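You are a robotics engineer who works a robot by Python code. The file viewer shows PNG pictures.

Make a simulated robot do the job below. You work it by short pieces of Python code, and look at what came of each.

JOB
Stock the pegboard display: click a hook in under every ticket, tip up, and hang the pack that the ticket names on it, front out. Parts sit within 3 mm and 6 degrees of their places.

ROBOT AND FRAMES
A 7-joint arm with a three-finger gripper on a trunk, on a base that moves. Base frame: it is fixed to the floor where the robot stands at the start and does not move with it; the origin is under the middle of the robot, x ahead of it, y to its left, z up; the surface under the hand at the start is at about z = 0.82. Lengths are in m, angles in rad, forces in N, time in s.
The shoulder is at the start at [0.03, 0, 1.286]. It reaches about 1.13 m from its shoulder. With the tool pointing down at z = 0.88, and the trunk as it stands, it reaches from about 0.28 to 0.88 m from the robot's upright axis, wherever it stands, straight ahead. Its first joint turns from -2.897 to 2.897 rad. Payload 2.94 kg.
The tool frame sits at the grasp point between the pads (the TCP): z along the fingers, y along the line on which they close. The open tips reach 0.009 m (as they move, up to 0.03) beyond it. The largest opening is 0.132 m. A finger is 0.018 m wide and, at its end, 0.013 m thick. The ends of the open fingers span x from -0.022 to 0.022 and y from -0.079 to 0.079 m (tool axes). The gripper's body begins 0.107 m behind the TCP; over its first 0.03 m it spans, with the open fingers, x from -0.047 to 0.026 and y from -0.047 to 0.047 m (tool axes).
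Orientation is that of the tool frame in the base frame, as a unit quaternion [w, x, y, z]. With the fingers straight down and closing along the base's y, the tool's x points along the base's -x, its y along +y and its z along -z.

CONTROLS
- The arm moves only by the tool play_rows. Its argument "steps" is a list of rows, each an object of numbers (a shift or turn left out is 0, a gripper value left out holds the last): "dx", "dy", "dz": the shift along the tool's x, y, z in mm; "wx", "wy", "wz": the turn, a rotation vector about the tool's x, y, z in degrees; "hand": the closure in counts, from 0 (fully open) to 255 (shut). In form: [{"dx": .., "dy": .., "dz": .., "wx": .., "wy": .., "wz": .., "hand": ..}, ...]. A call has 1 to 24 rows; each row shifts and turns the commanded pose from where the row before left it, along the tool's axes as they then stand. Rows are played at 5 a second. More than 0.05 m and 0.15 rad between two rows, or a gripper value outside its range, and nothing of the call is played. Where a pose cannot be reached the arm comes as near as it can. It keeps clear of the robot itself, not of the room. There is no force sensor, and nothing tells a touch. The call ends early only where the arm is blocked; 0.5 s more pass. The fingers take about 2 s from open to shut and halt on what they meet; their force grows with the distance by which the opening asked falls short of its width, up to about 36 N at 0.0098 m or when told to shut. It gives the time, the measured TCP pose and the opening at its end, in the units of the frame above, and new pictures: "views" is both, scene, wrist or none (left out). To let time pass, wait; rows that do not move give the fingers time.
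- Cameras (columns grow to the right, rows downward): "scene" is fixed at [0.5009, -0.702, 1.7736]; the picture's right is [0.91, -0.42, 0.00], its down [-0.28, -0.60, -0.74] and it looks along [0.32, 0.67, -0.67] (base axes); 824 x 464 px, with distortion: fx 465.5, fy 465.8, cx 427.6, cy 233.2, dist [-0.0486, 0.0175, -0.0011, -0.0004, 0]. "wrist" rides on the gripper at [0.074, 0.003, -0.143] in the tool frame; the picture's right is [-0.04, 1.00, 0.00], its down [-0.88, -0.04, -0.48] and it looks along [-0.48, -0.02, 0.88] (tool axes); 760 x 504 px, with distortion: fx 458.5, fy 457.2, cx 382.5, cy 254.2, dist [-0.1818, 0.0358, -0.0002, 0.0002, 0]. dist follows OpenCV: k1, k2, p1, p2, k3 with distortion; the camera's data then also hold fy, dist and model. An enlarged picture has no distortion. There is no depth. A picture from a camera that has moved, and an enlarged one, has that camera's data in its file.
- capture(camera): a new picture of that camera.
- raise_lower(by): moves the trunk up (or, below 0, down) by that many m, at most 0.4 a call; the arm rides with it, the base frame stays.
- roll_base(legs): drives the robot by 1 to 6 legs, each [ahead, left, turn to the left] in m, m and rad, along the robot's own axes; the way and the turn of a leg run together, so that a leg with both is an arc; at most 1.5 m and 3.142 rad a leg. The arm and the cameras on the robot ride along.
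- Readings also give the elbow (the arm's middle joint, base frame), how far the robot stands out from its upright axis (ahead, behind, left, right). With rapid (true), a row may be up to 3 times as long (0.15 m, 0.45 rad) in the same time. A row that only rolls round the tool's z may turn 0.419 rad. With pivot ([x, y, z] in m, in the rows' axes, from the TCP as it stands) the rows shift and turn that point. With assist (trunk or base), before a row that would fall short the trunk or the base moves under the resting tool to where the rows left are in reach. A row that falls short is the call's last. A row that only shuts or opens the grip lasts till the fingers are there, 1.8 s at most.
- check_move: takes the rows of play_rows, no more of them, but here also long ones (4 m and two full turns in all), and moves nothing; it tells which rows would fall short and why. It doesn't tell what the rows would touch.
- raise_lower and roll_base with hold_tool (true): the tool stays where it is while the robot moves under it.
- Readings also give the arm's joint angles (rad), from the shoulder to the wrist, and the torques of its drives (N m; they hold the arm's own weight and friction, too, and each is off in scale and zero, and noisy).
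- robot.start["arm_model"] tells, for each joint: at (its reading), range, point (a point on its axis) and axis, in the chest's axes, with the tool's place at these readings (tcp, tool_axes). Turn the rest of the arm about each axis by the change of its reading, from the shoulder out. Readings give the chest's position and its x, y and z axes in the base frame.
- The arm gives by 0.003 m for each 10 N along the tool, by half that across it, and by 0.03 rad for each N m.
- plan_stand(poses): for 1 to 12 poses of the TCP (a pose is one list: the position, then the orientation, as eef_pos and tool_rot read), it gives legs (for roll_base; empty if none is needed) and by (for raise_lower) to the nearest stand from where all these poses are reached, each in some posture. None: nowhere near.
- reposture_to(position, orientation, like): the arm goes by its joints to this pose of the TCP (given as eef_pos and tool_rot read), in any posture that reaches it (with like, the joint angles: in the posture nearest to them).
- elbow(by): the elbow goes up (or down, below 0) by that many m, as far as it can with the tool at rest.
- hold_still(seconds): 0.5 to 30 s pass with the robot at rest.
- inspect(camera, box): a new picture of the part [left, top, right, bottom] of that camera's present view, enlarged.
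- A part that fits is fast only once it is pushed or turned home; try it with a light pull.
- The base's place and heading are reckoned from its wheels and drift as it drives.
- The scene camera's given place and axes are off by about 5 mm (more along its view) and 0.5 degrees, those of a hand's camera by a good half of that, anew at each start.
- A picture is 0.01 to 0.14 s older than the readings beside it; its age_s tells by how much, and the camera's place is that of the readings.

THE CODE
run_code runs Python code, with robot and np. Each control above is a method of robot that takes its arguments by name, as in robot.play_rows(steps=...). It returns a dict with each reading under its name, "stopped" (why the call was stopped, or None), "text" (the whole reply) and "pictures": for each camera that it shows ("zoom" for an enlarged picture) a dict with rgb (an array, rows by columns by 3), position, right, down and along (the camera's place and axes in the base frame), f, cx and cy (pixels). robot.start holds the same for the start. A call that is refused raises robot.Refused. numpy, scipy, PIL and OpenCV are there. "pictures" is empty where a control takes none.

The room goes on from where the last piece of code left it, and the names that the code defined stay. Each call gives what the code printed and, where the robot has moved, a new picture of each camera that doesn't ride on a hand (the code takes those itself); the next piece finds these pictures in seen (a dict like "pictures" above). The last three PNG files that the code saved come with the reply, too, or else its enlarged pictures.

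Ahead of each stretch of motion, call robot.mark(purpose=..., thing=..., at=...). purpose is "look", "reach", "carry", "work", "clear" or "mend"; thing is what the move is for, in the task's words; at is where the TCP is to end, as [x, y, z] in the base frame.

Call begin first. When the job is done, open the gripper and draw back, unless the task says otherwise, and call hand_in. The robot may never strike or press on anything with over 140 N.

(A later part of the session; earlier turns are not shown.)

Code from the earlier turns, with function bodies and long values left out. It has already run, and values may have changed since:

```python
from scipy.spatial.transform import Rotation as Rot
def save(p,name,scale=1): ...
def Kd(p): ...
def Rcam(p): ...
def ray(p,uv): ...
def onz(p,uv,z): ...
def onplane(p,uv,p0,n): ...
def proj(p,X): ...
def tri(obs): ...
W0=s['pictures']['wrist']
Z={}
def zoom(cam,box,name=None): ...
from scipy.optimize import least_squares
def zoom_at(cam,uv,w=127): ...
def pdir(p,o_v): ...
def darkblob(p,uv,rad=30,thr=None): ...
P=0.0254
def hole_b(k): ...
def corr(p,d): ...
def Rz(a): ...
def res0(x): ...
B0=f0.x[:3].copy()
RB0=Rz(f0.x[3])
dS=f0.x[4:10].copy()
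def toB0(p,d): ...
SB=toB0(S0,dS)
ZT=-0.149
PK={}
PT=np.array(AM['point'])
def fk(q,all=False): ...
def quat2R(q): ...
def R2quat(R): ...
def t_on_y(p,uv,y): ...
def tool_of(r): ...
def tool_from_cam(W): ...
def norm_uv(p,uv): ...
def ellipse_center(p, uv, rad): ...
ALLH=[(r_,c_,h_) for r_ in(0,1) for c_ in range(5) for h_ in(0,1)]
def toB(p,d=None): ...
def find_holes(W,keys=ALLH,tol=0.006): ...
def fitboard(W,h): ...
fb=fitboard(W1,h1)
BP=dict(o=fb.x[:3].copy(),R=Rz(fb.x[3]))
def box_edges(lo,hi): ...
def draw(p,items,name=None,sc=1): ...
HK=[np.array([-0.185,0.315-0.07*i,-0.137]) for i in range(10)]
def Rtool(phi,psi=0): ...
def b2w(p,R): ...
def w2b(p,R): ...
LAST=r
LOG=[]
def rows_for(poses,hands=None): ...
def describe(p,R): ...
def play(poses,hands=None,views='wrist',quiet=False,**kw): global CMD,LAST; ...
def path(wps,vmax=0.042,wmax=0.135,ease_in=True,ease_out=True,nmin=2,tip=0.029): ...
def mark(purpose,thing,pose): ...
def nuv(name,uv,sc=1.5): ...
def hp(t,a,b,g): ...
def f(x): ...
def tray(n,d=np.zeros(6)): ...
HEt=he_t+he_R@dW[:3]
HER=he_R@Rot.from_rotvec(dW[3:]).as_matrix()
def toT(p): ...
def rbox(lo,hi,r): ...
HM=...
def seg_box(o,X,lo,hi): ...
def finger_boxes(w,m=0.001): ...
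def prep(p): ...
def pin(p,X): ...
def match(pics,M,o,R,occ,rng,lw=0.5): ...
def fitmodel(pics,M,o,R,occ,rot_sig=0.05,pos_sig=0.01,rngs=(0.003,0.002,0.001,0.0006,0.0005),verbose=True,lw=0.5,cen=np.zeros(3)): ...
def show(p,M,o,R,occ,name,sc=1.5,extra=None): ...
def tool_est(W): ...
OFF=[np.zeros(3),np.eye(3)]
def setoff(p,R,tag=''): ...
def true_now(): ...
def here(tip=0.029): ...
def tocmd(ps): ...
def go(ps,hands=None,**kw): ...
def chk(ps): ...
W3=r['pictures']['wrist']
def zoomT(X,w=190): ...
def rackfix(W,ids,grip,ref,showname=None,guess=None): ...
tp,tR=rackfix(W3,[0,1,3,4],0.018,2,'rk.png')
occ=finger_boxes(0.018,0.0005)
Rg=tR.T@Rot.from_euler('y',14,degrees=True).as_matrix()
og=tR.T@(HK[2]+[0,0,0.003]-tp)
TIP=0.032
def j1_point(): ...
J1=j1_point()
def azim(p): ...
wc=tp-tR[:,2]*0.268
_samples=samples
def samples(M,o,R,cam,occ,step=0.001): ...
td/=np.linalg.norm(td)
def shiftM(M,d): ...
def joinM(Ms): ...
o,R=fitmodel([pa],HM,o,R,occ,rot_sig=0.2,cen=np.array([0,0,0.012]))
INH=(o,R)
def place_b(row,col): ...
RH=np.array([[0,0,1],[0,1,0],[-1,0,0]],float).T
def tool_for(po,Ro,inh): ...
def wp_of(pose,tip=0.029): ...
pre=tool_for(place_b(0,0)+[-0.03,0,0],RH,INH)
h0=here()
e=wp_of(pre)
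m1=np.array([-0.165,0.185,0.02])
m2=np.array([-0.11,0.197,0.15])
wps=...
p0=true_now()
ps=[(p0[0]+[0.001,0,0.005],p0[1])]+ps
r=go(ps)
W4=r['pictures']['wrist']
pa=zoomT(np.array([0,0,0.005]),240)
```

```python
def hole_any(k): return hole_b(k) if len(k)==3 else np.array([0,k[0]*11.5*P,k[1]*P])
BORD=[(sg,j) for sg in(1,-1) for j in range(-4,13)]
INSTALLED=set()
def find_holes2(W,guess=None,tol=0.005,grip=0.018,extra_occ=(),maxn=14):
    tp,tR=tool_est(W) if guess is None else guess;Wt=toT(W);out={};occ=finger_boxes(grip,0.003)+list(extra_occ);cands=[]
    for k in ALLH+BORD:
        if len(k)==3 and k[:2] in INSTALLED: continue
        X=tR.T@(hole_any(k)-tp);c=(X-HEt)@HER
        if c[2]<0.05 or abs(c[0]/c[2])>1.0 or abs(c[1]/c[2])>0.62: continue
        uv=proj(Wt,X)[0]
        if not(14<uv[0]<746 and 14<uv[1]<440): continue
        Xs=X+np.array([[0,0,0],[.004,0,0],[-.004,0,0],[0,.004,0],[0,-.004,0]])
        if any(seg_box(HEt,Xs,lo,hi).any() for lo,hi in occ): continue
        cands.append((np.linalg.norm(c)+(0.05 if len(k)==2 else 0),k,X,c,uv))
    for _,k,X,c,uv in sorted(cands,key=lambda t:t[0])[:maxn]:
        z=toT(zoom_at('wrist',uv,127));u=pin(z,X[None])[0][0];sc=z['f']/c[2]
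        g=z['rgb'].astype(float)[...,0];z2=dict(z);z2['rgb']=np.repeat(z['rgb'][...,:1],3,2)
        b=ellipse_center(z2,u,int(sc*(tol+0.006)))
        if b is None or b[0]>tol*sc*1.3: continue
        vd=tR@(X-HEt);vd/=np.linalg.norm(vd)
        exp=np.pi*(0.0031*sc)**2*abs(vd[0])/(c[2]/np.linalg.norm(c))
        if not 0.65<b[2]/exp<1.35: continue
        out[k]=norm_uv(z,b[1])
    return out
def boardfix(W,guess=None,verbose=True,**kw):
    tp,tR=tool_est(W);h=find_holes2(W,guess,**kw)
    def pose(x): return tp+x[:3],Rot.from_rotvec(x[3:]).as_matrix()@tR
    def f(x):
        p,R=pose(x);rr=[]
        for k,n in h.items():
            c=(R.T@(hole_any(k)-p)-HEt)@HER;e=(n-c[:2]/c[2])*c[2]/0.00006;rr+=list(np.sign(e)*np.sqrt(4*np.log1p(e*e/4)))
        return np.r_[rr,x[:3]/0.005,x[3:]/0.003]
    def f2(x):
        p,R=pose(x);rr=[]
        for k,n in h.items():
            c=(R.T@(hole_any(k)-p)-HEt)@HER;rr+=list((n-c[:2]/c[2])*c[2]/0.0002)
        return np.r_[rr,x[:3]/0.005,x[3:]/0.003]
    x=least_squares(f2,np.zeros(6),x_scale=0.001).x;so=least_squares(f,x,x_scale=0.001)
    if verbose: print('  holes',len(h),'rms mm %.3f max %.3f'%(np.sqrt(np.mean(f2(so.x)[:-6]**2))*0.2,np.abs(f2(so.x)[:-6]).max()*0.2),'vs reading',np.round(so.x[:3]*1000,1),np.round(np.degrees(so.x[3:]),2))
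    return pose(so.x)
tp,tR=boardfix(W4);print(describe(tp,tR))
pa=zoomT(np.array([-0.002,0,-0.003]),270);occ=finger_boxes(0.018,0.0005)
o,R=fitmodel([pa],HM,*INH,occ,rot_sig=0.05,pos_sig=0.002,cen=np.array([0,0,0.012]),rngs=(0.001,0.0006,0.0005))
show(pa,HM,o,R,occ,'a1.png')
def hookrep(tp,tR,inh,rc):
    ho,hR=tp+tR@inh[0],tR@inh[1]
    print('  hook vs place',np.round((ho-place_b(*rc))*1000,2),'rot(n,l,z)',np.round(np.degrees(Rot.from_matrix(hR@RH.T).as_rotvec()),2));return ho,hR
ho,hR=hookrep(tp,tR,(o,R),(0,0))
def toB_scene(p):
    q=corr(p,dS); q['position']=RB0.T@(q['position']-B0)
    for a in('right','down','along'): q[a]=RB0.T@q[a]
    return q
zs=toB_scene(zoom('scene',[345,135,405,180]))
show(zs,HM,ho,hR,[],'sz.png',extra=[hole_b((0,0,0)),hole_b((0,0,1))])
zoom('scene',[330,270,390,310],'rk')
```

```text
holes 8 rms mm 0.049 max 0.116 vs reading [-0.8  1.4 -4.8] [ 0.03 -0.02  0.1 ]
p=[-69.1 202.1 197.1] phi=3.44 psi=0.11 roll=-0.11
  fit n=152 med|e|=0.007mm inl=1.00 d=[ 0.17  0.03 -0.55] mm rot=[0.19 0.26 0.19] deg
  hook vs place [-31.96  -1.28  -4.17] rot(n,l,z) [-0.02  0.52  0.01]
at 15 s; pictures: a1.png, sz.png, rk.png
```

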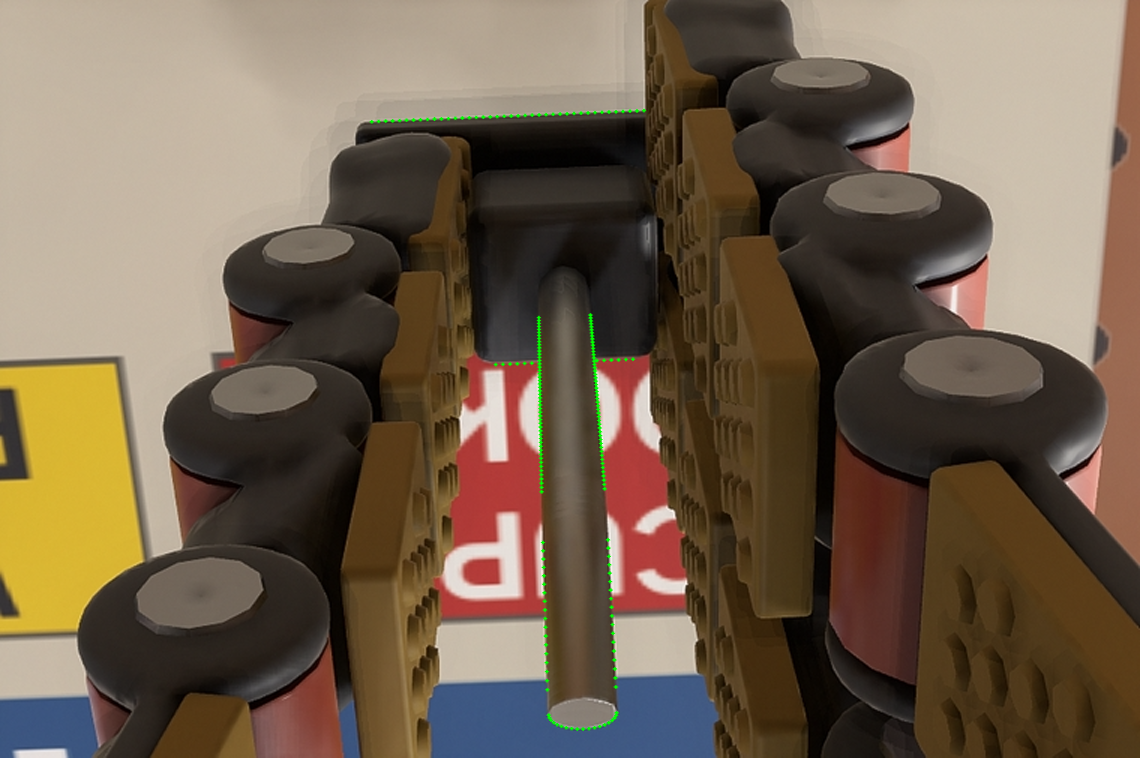

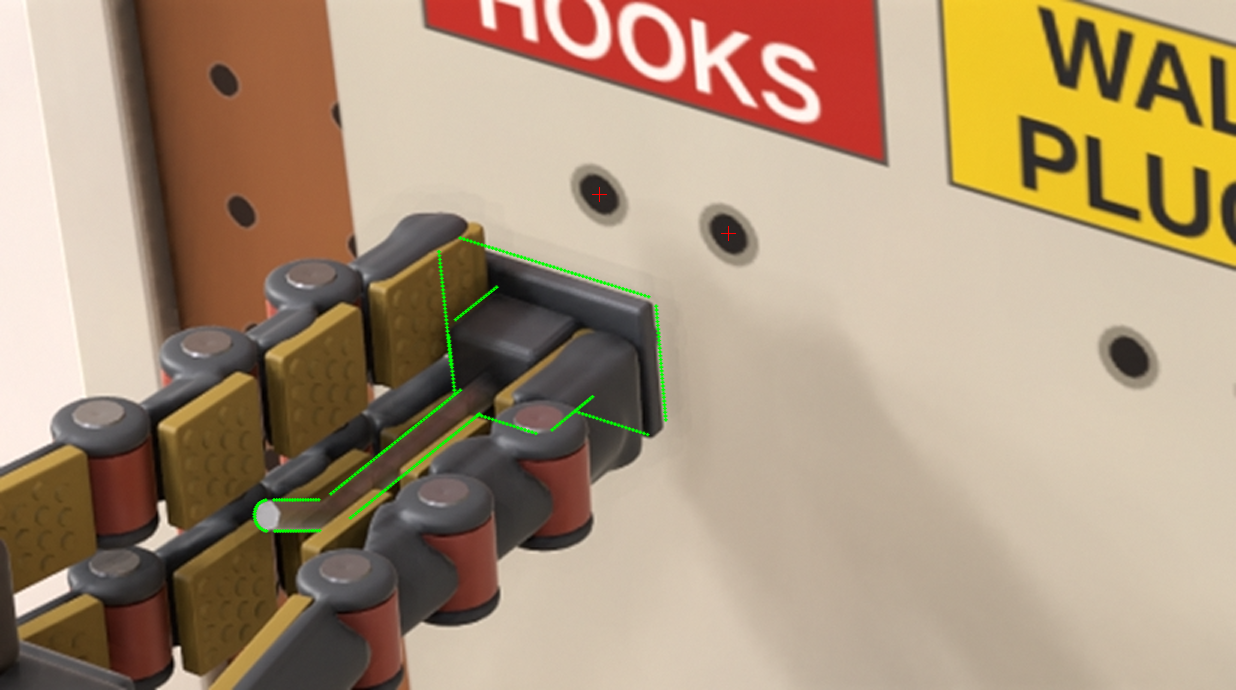

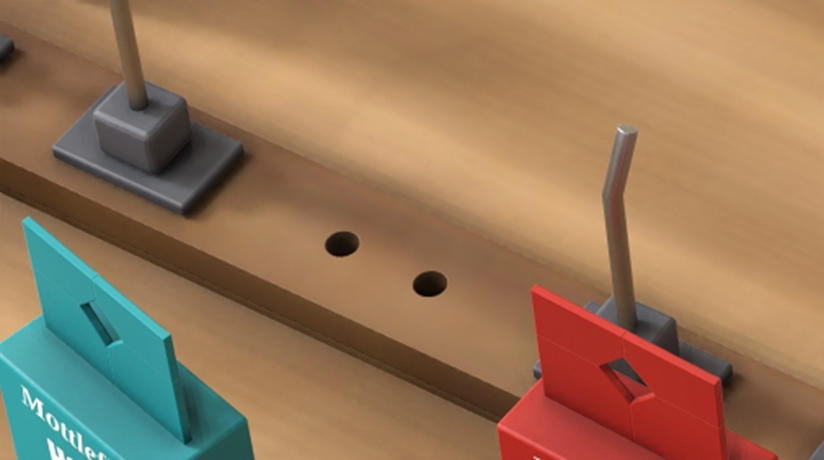

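```python
zr=toB_scene(Z['rk'])
for uv in((342,243),(430,283)):
    b=ellipse_center(zr,uv,30);print('rack hole',(onz(zr,uv,-0.137)-HK[2])*1000)
print('dia',np.linalg.norm(onz(zr,(325,243),-0.137)-onz(zr,(359,243),-0.137))*1000)
def scene_in_tool(zb,tp,tR):
    q=dict(zb);q['position']=tR.T@(zb['position']-tp)
    for a in('right','down','along'): q[a]=tR.T@zb[a]
    return q
def scene_zoom_b(X,w=90,rc=None):
    z=toB_scene(zoom_at('scene',proj(SB,X)[0],w))
    if rc is not None:
        ds=[]
        for k in ALLH:
            if k[:2] in INSTALLED: continue
            u=pin(z,hole_b(k)[None])[0][0];b=ellipse_center(z,u,22)
            if b is not None and b[0]<2.5: ds.append(b[1]-u)
        if ds:
            d=np.median(ds,0);z['cx']+=d[0];z['cy']+=d[1];print('  scene shift px',np.round(d,2),len(ds))
    return z
zs=scene_zoom_b(ho+[-0.01,-0.01,0],90,(0,0));zt=scene_in_tool(zs,tp,tR)
o2,R2=fitmodel([pa,zt],HM,o,R,occ,rot_sig=0.05,pos_sig=0.003,cen=np.array([0,0,0.012]),rngs=(0.0015,0.001,0.001,0.0008))
hookrep(tp,tR,(o2,R2),(0,0));print(o2)
show(zt,HM,o2,R2,occ,'sz.png');show(pa,HM,o2,R2,occ,'a1.png')
```

```text
rack hole [ 1.0144 13.1662  0.    ]
rack hole [  1.0504 -12.3072   0.    ]
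dia 8.046947011172875
  scene shift px [0.88 0.12] 3
  fit n=259 med|e|=0.054mm inl=0.88 d=[-0.22  0.02  0.73] mm rot=[ 0.03  0.34 -0.06] deg
  hook vs place [-32.7   -1.26  -4.45] rot(n,l,z) [0.04 0.86 0.04]
[-0.0038 -0.0002  0.0362]
at 15 s; pictures: sz.png, a1.png
```

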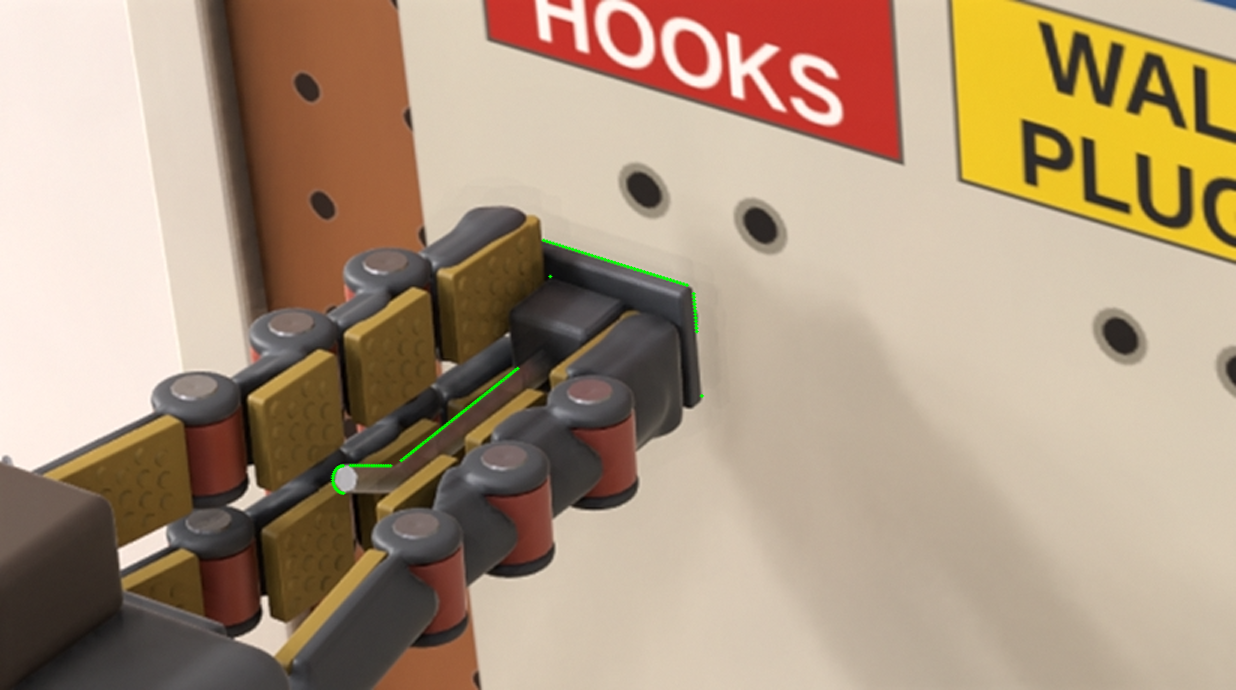

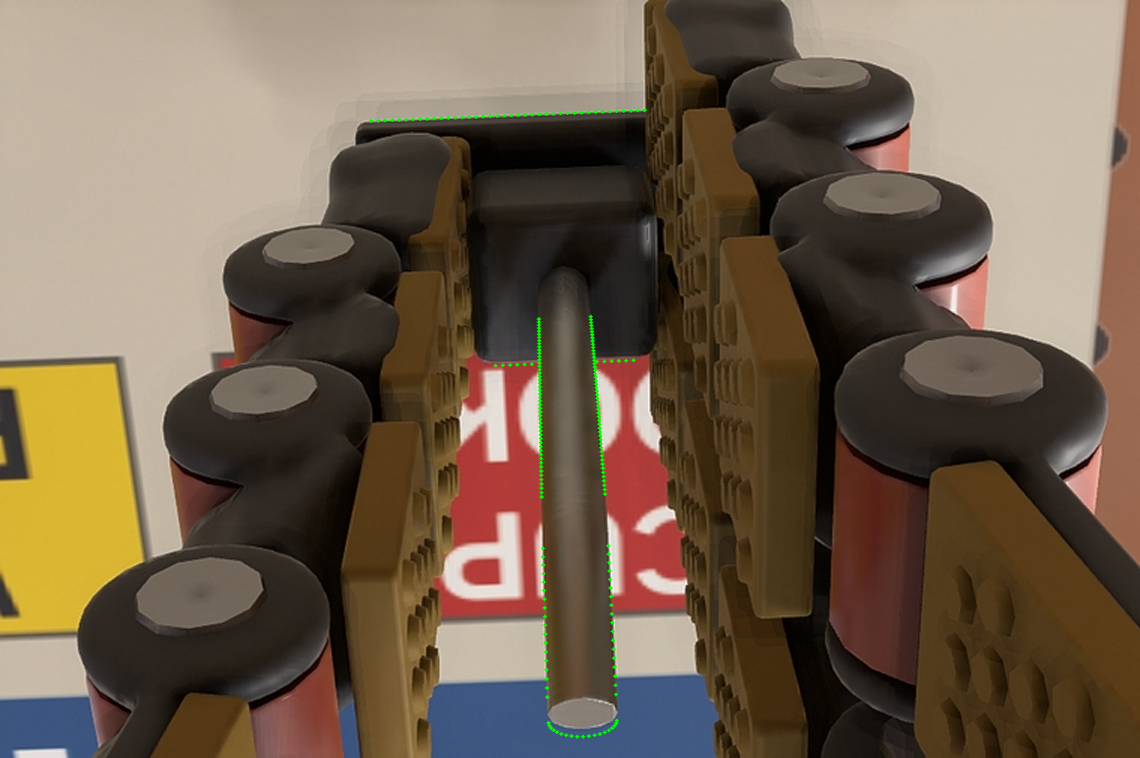

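```python
oo,RR=fitmodel([zr],HM,HK[1].copy(),np.eye(3),[],rot_sig=0.002,pos_sig=0.002,rngs=(0.002,0.001,0.001))
INH=((o+o2)/2,R)
setoff(tp,tR,'preins00')
def hook_pose(rc,dn,dl=0,dz=0): return tool_for(place_b(*rc)+[dn,dl,dz],RH,INH)
ps=[hook_pose((0,0),d) for d in(-0.026,-0.019,-0.014,-0.010,-0.007,-0.004,-0.002,0)]
mark('work','hook for CUP HOOKS',ps[-1])
r=go(ps);W5=r['pictures']['wrist'];print(r['joint torques'])
print('expected',describe(*true_now()))
tp,tR=boardfix(W5,true_now());print(describe(tp,tR))
pa=zoomT(np.array([-0.002,0,-0.003]),270)
o,R=fitmodel([pa],HM,*INH,occ,rot_sig=0.05,pos_sig=0.001,cen=np.array([0,0,0.012]),rngs=(0.001,0.0006,0.0005))
show(pa,HM,o,R,occ,'a1.png');ho,hR=hookrep(tp,tR,(o,R),(0,0))
zs=scene_zoom_b(ho+[-0.01,-0.01,0],90,(0,0));show(zs,HM,place_b(0,0),RH,[],'sz.png')
```

```text
fit n=199 med|e|=0.107mm inl=0.83 d=[ 1.81  1.45 -1.46] mm rot=[0.01 0.   0.01] deg
 true p=[-69.1 202.1 197.1] phi=3.44 psi=0.11 roll=-0.11  off [-3.03  0.59 -3.36] [-0.11  0.11 -0.1 ]
t 17.0 rows 8 grip 0.018 q [-0.433, 0.311, 0.883, 1.494, 0.456, -1.112, -0.19]
 cmd  p=[-33.7 202.8 204.4] phi=2.81 psi=0.19 roll=0.02
 eef  p=[-36.3 201.2 207. ] phi=2.87 psi=0.25 roll=0.07
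 cam  p=[-35.5 203.  207.8] phi=2.84 psi=-0.02 roll=0.07
[-0.01, -25.32, -18.82, -10.34, -1.02, -1.94, 0.11]
expected p=[-36.7 203.4 201.1] phi=2.92 psi=0.09 roll=-0.09
  holes 5 rms mm 0.039 max 0.084 vs reading [-2.5  0.4 -6.1] [0.1  0.04 0.  ]
p=[-38.  203.4 201.6] phi=2.89 psi=-0.01 roll=0.16
  fit n=133 med|e|=0.003mm inl=1.00 d=[ 0.54 -0.    0.39] mm rot=[ 0.02 -0.99  0.07] deg
  hook vs place [-1.63 -0.06  1.31] rot(n,l,z) [ 0.19 -1.03 -0.09]
  scene shift px [ 0.43 -0.02] 2
at 17 s; pictures: scene, a1.png, sz.png
```

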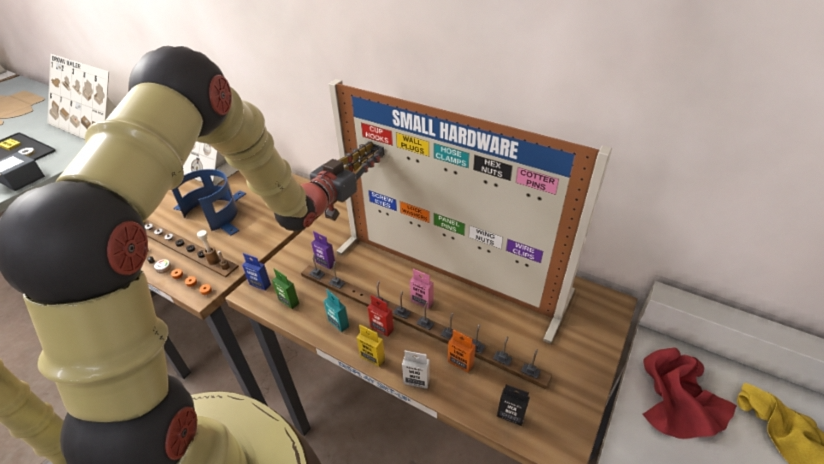

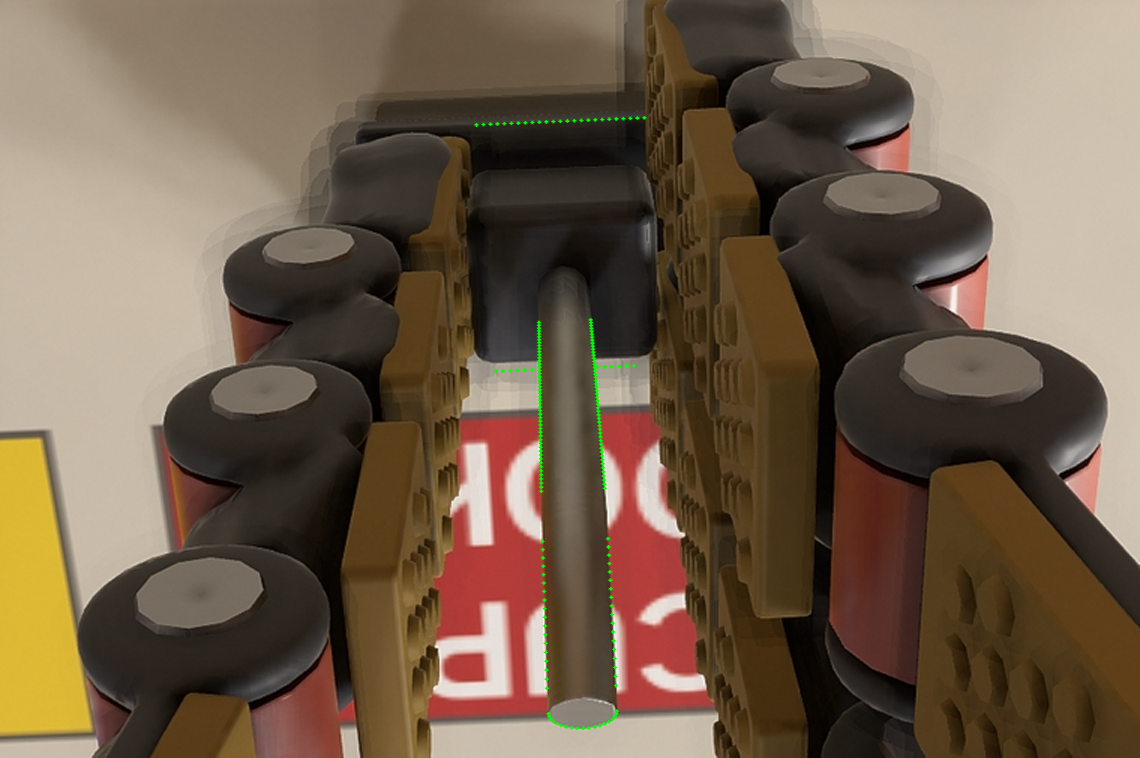

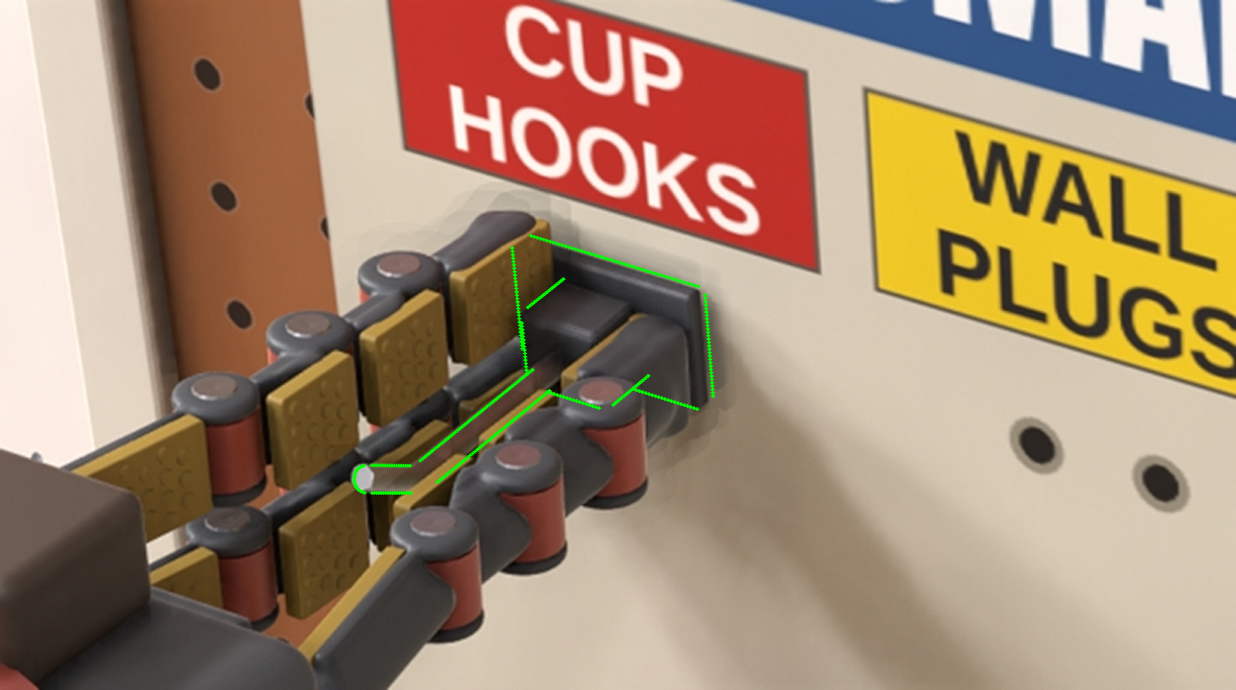

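```python
def state(r,rc,inh=None):
    W=r['pictures']['wrist'];p,R=boardfix(W,true_now());hookrep(p,R,INH if inh is None else inh,rc);print('  torques',r['joint torques']);return p,R
ps=[hook_pose((0,0),d) for d in(0.003,0.0055,0.007,0.007)]
mark('work','hook for CUP HOOKS',hook_pose((0,0),0))
r=go(ps);state(r,(0,0));pa1=zoomT(np.array([-0.002,0,-0.003]),270)
ps=[hook_pose((0,0),d) for d in(0.003,-0.001,-0.003)]
r=go(ps);state(r,(0,0));pa2=zoomT(np.array([-0.002,0,-0.003]),270)
save(np.hstack([pa['rgb'][:,200:560],pa1['rgb'][:,200:560],pa2['rgb'][:,200:560]]),'cmp.png',1.4)
zs=scene_zoom_b(ho+[-0.01,-0.01,0],90,(0,0));show(zs,HM,place_b(0,0),RH,[],'sz.png')
```

```text
t 17.9 rows 4 grip 0.018 q [-0.429, 0.323, 0.881, 1.482, 0.454, -1.107, -0.192]
 cmd  p=[-26.7 202.8 204.4] phi=2.81 psi=0.19 roll=0.02
 eef  p=[-33.3 201.  206.3] phi=2.90 psi=0.18 roll=-0.01
 cam  p=[-34.3 200.7 205.5] phi=2.86 psi=-0.02 roll=0.06
  holes 7 rms mm 0.046 max 0.101 vs reading [-2.2  2.5 -4.4] [0.04 0.   0.17]
  hook vs place [ 0.24 -0.1   0.04] rot(n,l,z) [ 0.19 -0.06  0.05]
  torques [1.25, -25.92, -22.02, -15.86, -1.24, -2.0, 0.09]
t 18.8 rows 3 grip 0.018 q [-0.433, 0.305, 0.887, 1.499, 0.454, -1.115, -0.188]
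 cmd  p=[-36.7 202.8 204.4] phi=2.81 psi=0.19 roll=0.02
 eef  p=[-33.3 200.9 206.3] phi=2.97 psi=0.15 roll=0.02
 cam  p=[-34.3 200.7 205.5] phi=2.89 psi=0.01 roll=0.09
  holes 5 rms mm 0.035 max 0.084 vs reading [-2.6  2.6 -4.4] [ 0.03 -0.01  0.01]
  hook vs place [-0.15 -0.18  0.02] rot(n,l,z) [ 0.21 -0.05 -0.07]
  torques [-1.14, -25.82, -17.74, -7.88, -0.25, -2.61, 0.15]
  scene shift px [ 0.44 -0.04] 2
at 19 s; pictures: scene, cmp.png, sz.png
```

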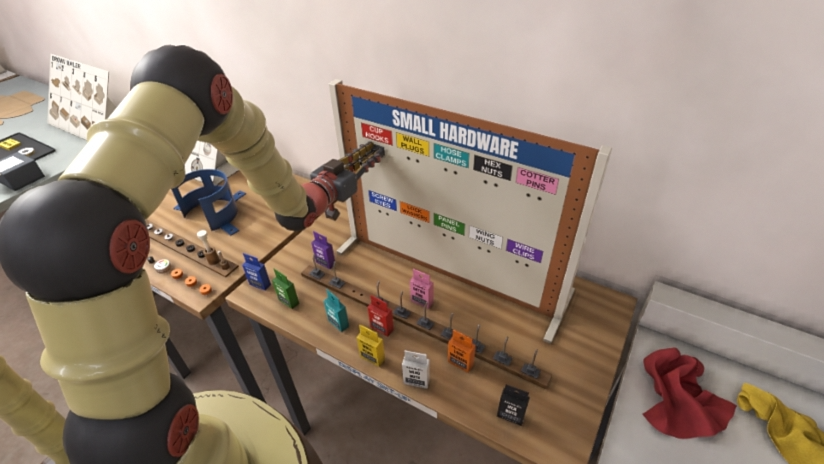

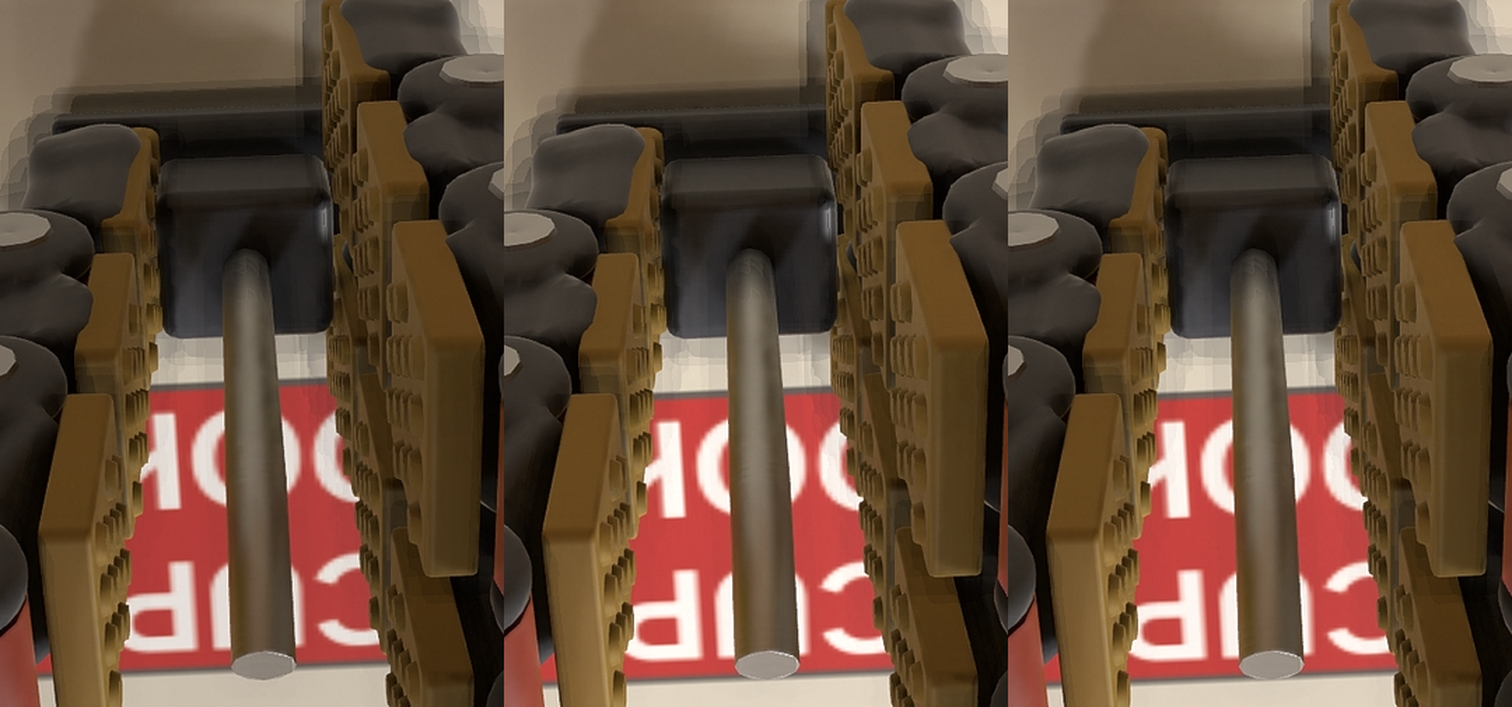

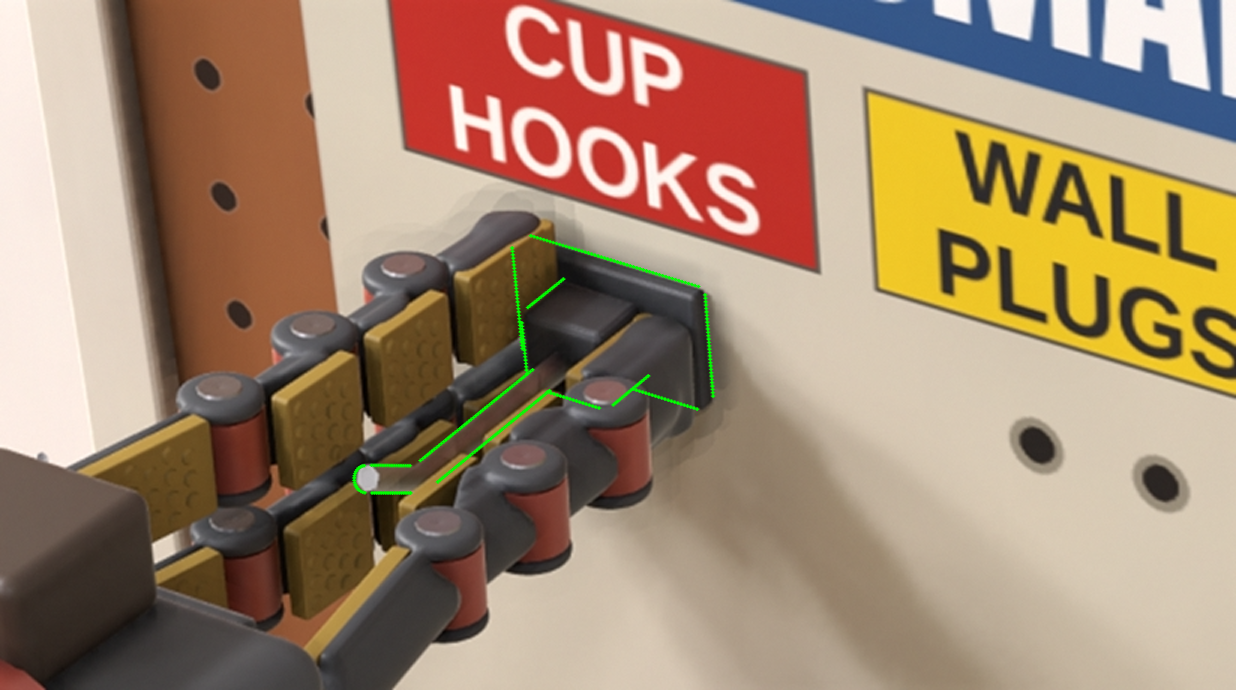

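```python
INSTALLED.add((0,0));INRACK=set(range(10))-{2};ONTABLE=set(PK);HUNG={}
def box_pts(lo,hi,st=0.006):
    g=[np.linspace(lo[i],hi[i],max(2,int((hi[i]-lo[i])/st)+1)) for i in range(3)]
    X=np.stack(np.meshgrid(*g,indexing='ij'),-1).reshape(-1,3)
    return X[((X==np.array(lo))|(X==np.array(hi))).any(1)]
HP=np.vstack([box_pts((-.012,-.02,0),(.012,.02,.004)),box_pts((-.008,-.009,.004),(.008,.009,.018)),np.linspace([0,0,.018],[0,0,.062],12),np.linspace([0,0,.062],[.0081,0,.078],6)])
PP=np.vstack([box_pts((-.013,-.028,0),(.013,.028,.078)),box_pts((-.001,-.024,.078),(.001,.024,.113))])
def obstacles(skip=()):
    O={}
    for i in INRACK: O['hook%d'%i]=HK[i]+HP
    for rc in INSTALLED: O['inst%d%d'%rc]=place_b(*rc)+HP@RH.T
    for k in ONTABLE: O[k]=np.r_[PK[k][:2],ZT]+PP@Rz(PK[k][2]).T
    for k,o_ in HUNG.items(): O[k]=o_+PP
    O['board']=box_pts((0,-.33,-.149),(0.001,.33,.38),0.012);O['rack']=box_pts((-.203,-.36,-.1371),(-.167,.36,-.137),0.009)
    O['post']=np.vstack([box_pts((-.015,sg*.322-.012,-.149),(.0,sg*.322+.012,.38),0.012) for sg in(1,-1)]+[box_pts((-.08,sg*.322-.01,-.149),(0,sg*.322+.01,-.135),0.012) for sg in(1,-1)])
    O['table']=box_pts((-.37,-.49,-.1491),(0,.49,-.149),0.015)
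    return {k:v for k,v in O.items() if k not in skip}
def grip_boxes(w):
    h=w/2;tz=0.032-(0.0045 if w>0.075 else 0.0012 if w>0.05 else 0)
    return dict(thumb=((-.009,-h-.014,0),(.009,-h,tz)),thumb2=((-.012,-h-.022,-.055),(.012,-h,.012)),thumb3=((-.012,-max(h+.022,.045),-.107),(.012,-h,-.055)),fing=((-.022,h,0),(.022,h+.014,tz)),fing2=((-.025,h,-.055),(.025,h+.022,.012)),fing3=((-.025,h,-.107),(.025,max(h+.022,.045),-.055)),
      body=((-.026,-.047,-.175),(.026,.047,-.107)),side=((-.05,-.03,-.16),(-.02,.03,-.113)),cam=((.056,-.022,-.18),(.094,.022,-.134)),stalk=((.02,-.008,-.185),(.07,.008,-.15)),wrist=((-.036,-.036,-.235),(.036,.036,-.175)),j6=((-.048,-.055,-.315),(.048,.055,-.22)))
def clearance(ps,w,skip=(),held=None,top=4,sub=3):
    O=obstacles(skip);GB=grip_boxes(w);best={}
    seq=[]
    for i in range(len(ps)):
        if i==0: seq.append((0,ps[0]));continue
        for t in np.arange(1,sub+1)/sub:
            seq.append((i,(ps[i-1][0]*(1-t)+ps[i][0]*t,ps[i-1][1]@Rot.from_rotvec(t*Rot.from_matrix(ps[i-1][1].T@ps[i][1]).as_rotvec()).as_matrix())))
    for i,(p,R) in seq:
        for nm,X in O.items():
            Xt=(X-p)@R;parts=[(g,Xt,b) for g,b in GB.items()]
            if held is not None:
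                Xh=(Xt-held[0][0])@held[0][1];parts+=[('held',Xh,b) for b in held[1]]
            for g,Y,(lo,hi) in parts:
                d=np.sqrt((np.maximum(np.maximum(np.array(lo)-Y,Y-np.array(hi)),0)**2).sum(1).min())
                if nm not in best or d<best[nm][0]: best[nm]=(d,g,i)
    return ' | '.join('%s %.0f %s@%d'%(k,v[0]*1000,v[1],v[2]) for k,v in sorted(best.items(),key=lambda t:t[1][0])[:top])
def go2(ps,hands=None,off=None,first=0,**kw):
    n=len(ps);cm=[]
    for i,(p,R) in enumerate(ps):
        t=0 if off is None else min(1,max(0,(i+1-first)/max(1,n-first-2)))
        op=OFF[0] if off is None else OFF[0]*(1-t)+off[0]*t
        oR=OFF[1] if off is None else Rot.from_rotvec(Rot.from_matrix(OFF[1]).as_rotvec()*(1-t)+Rot.from_matrix(off[1]).as_rotvec()*t).as_matrix()
        cm.append((p-op,oR.T@R))
    r=play(cm,hands,**kw)
    if off is not None: OFF[0]=off[0].copy();OFF[1]=off[1].copy()
    return r
OFFP=[np.array([-0.0005,0.0018,0.00075]),Rot.from_rotvec(np.radians([0,-0.15,0.08])).as_matrix()];OFFI=[OFF[0].copy(),OFF[1].copy()]
def hook_grasp(i,al):
    R=Rtool(90+al);G=HK[i]+(np.array([-0.001,0,0.0103]) if al>10 else np.array([0,0,0.0055]));return G-R[:,2]*TIP,R
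def reach_path(i,al,up=0.022):
    h0=here();g=wp_of(hook_grasp(i,al));l0=h0[0][1];l1=g[0][1];z0=h0[0][2]
    if z0>0.1:
        m1=np.array([-0.105,l0+0.08*(l1-l0),z0-0.04]);m2=np.array([-0.165,l0+0.6*(l1-l0),0.055])
    else:
        m1=np.array([-0.10,l0+0.08*(l1-l0),0.012]);m2=np.array([-0.165,l0+0.6*(l1-l0),0.012])
    wps=[h0,(h0[0]+[-0.035,0,0],h0[1]+4,0),(m1,38,azim(m1)),(m2,72,azim(m2)),(np.array([-0.186,l1,-0.04]),g[1]-6,0.15*azim(g[0])),(g[0]+[0,0,up],g[1],0)]
    return path(wps)
ps=reach_path(3,20);print(chk(ps),clearance(ps,0.0336,top=7))
```

```text
(18, 'every row is in reach') inst00 9 thumb@0 | hook3 13 fing@17 | board 21 fing@0 | rack 25 fing@17 | hook4 31 thumb2@17 | red 32 thumb@16 | pink 36 thumb3@17
at 19 s; pictures: scene
```

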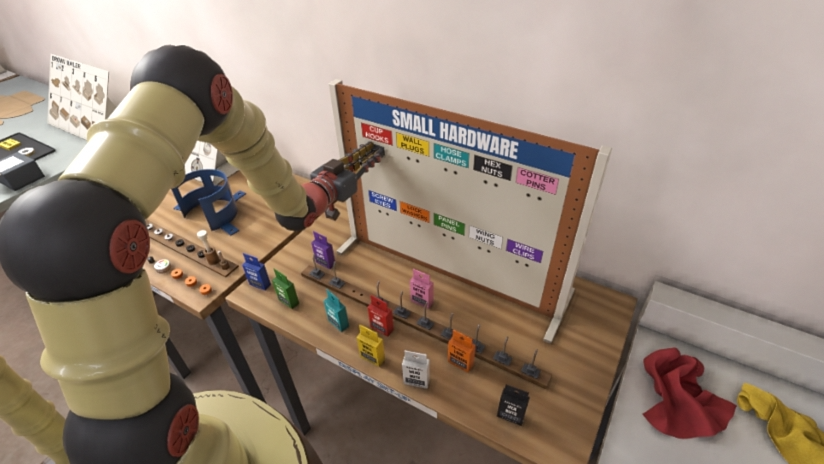

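```python
def open_hand(c,thing):
    mark('clear',thing,true_now());return robot.play_rows(steps=[{'hand':c}])
def hook_pics(i,tp,tR,w=200): return zoomT(tR.T@(HK[i]+[0.003,0,0.03]-tp),w)
def pre_fix(r,i,name='rk.png'):
    ids=sorted(INRACK,key=lambda j:abs(j-i))[:4];ids=[j for j in ids if abs(j-i)<=2]
    tp,tR=tool_est(r['pictures']['wrist']);p,R=rackfix(r['pictures']['wrist'],ids,r['grip_width'],i,name,guess=(true_now()[0],tR))
    print('  vs reading',np.round((p-tp)*1000,1),'vs expected',np.round((p-true_now()[0])*1000,1));return p,R
rr=open_hand(190,'hook for CUP HOOKS');print(rr['time'],rr['grip_width'])
mark('reach','hook for SCREW EYES',hook_grasp(3,20))
r=go2(ps,off=OFFP,first=2)
p,R=pre_fix(r,3);print(describe(p,R))
zs=scene_zoom_b(place_b(0,0)+[-0.02,0,0],90,(0,0));show(zs,HM,place_b(0,0),RH,[],'sz.png')
```

```text
20.1 0.0341
!!! time: 23.1
eef_pos: [0.7066, 0.1343, 1.0964]
tool_rot: [0.246, -0.41, 0.871, 0.114]
grip_width: 0.0341
joint angles: [-0.283, 0.401, 0.166, 2.026, -0.258, -0.003, 0.251]
joint torques: [-0.93, -21.64, -14.27, -9.99, -0.11, -0.69, 0.09]
elbow: [0.4529, -0.1712, 1.6583]
out of reach, approached as far as the arm can: row 10 (row 10: the arm can't take that pose from this posture; short by 0.024 m and 0.105 rad)
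joints allow a turn about the tool's z of: [3.316, -5.76]
trunk travel left (down, up): [-0.35, 0.19]
robot x, y, heading: [0.2717, -0.3746, 0.59]
stands out: [0.674, 0.277, 0.277, 0.27]
chest position: [0.2761, -0.3672, 1.2853]
chest axes: [[0.83, 0.5577, -0.0043], [-0.5577, 0.83, -0.0021], [0.0025, 0.0041, 1.0]]
t 23.1 rows 18 grip 0.0341 q [-0.283, 0.401, 0.166, 2.026, -0.258, -0.003, 0.251]
 cmd  p=[-174.6  103.2  -75.4] phi=110.15 psi=-0.08 roll=-0.00
 eef  p=[-158.8  159.5  130.6] phi=58.54 psi=15.03 roll=-0.18
 cam  p=[-157.9  160.6  130.3] phi=58.58 psi=15.07 roll=-0.12
  fit n=39 med|e|=0.047mm inl=0.87 d=[ 1.87 -1.08  1.9 ] mm rot=[ 0.03 -0.02  0.05] deg
  vs reading [ -19.   -54.5 -206.8] vs expected [-1.8  1.1 -1.9]
p=[-176.9  106.1  -76.5] phi=58.61 psi=15.01 roll=-0.15
  scene shift px [1.15 0.32] 1
at 23 s; pictures: scene, rk.png, sz.png
```

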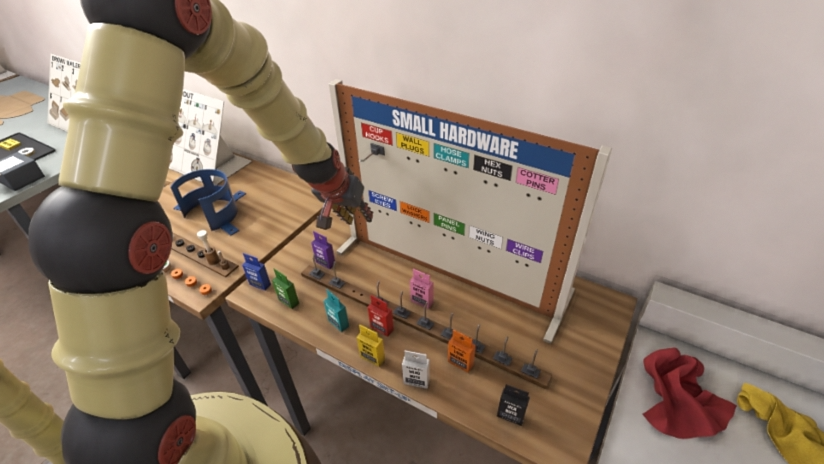

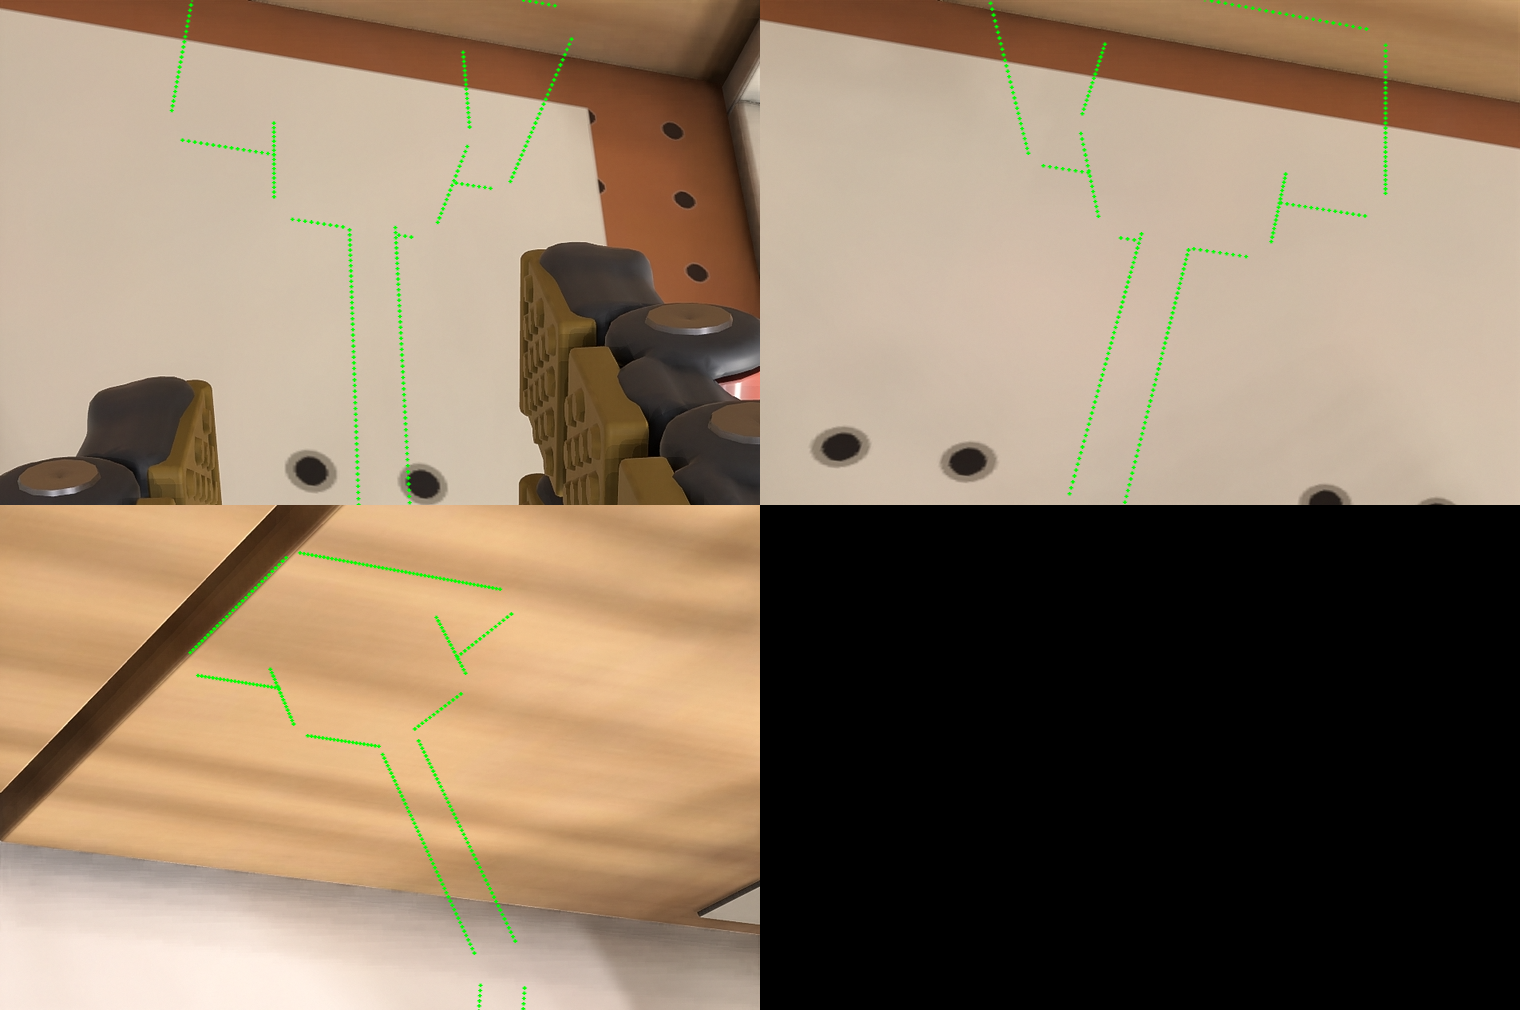

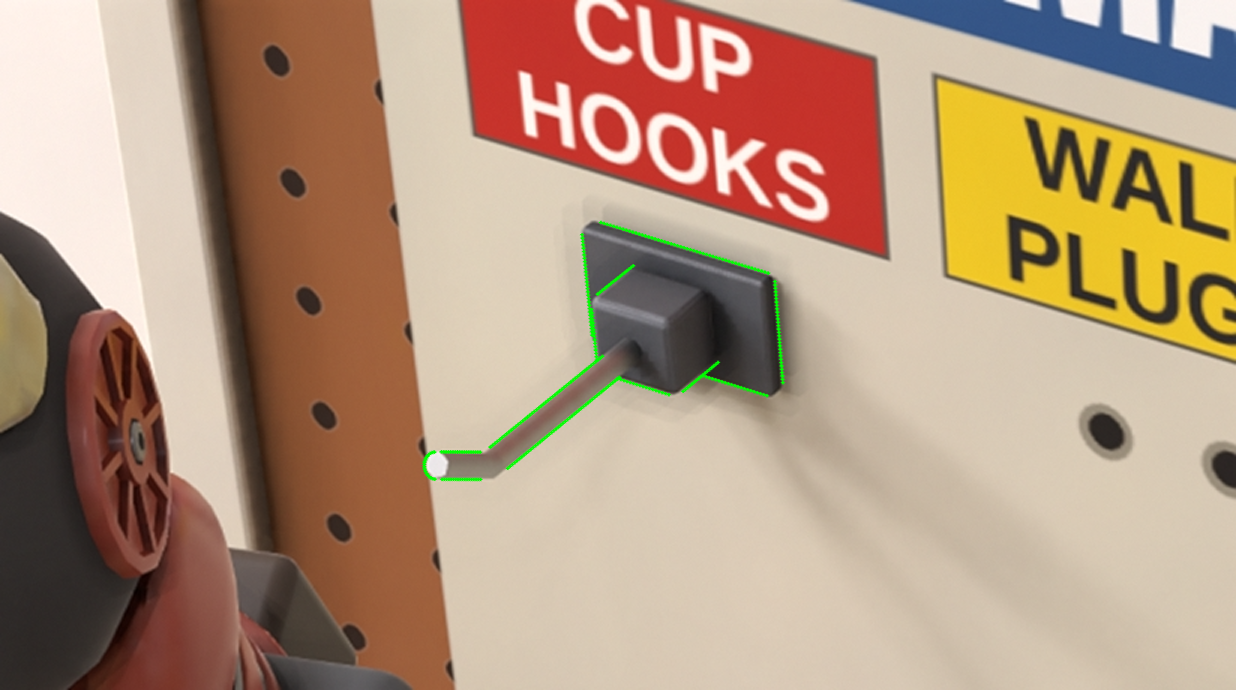

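```python
W=r['pictures']['wrist']
pe,Re=tool_of(r);pc,Rc_=tool_from_cam(W)
tp,tR=boardfix(W,None,grip=0.034,tol=0.007);print(describe(tp,tR))
CMD=[(pe+pc)/2+np.array([0,0,-0.002]),Rc_]
LOG[-1]['cmd']=None
setoff(tp,tR,'short')
def cmd_poses(ps,off=None,first=0):
    n=len(ps);cm=[]
    for i,(p,R) in enumerate(ps):
        t=0 if off is None else min(1,max(0,(i+1-first)/max(1,n-first-2)))
        op=OFF[0] if off is None else OFF[0]*(1-t)+off[0]*t
        oR=OFF[1] if off is None else Rot.from_rotvec(Rot.from_matrix(OFF[1]).as_rotvec()*(1-t)+Rot.from_matrix(off[1]).as_rotvec()*t).as_matrix()
        cm.append((p-op,oR.T@R))
    return cm
def okrows(ps,off=None,first=0):
    rows,_=rows_for(cmd_poses(ps,off,first));t=robot.check_move(steps=rows)['text'];return t.startswith('every row is in reach'),t
class Short(Exception): pass
def go2(ps,hands=None,off=None,first=0,**kw):
    ok,t=okrows(ps,off,first)
    if not ok: raise Short('not played: '+t)
    r=play(cmd_poses(ps,off,first),hands,**kw)
    if off is not None: OFF[0]=off[0].copy();OFF[1]=off[1].copy()
    if r['stopped'] or 'short by' in r['text']: raise Short('fell short')
    return r
h0=here();g=wp_of(hook_grasp(3,20));m2=np.array([-0.16,0.14,0.065])
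ps=path([h0,(m2,74,azim(m2)),(np.array([-0.181,0.112,0.005]),96,5)],ease_out=True)
print(len(ps),okrows(ps),clearance(ps,0.034))
r=go2(ps)
```

```text
numpy/_core/fromnumeric.py:3860: RuntimeWarning: Mean of empty slice.
  return _methods._mean(a, axis=axis, dtype=dtype,
numpy/_core/_methods.py:144: RuntimeWarning: invalid value encountered in scalar divide
  ret = ret.dtype.type(ret / rcount)
Traceback (most recent call last):
  File "code29", line 3, in <module>
    tp,tR=boardfix(W,None,grip=0.034,tol=0.007);print(describe(tp,tR))
          ~~~~~~~~^^^^^^^^^^^^^^^^^^^^^^^^^^^^^
  File "code23", line 39, in boardfix
    if verbose: print('  holes',len(h),'rms mm %.3f max %.3f'%(np.sqrt(np.mean(f2(so.x)[:-6]**2))*0.2,np.abs(f2(so.x)[:-6]).max()*0.2),'vs reading',np.round(so.x[:3]*1000,1),np.round(np.degrees(so.x[3:]),2))
                                                                                                      ~~~~~~~~~~~~~~~~~~~~~~~~~^^
ValueError: zero-size array to reduction operation maximum which has no identity
at 23 s; pictures: 178_zoom.png, 179_zoom.png, 180_zoom.png
```

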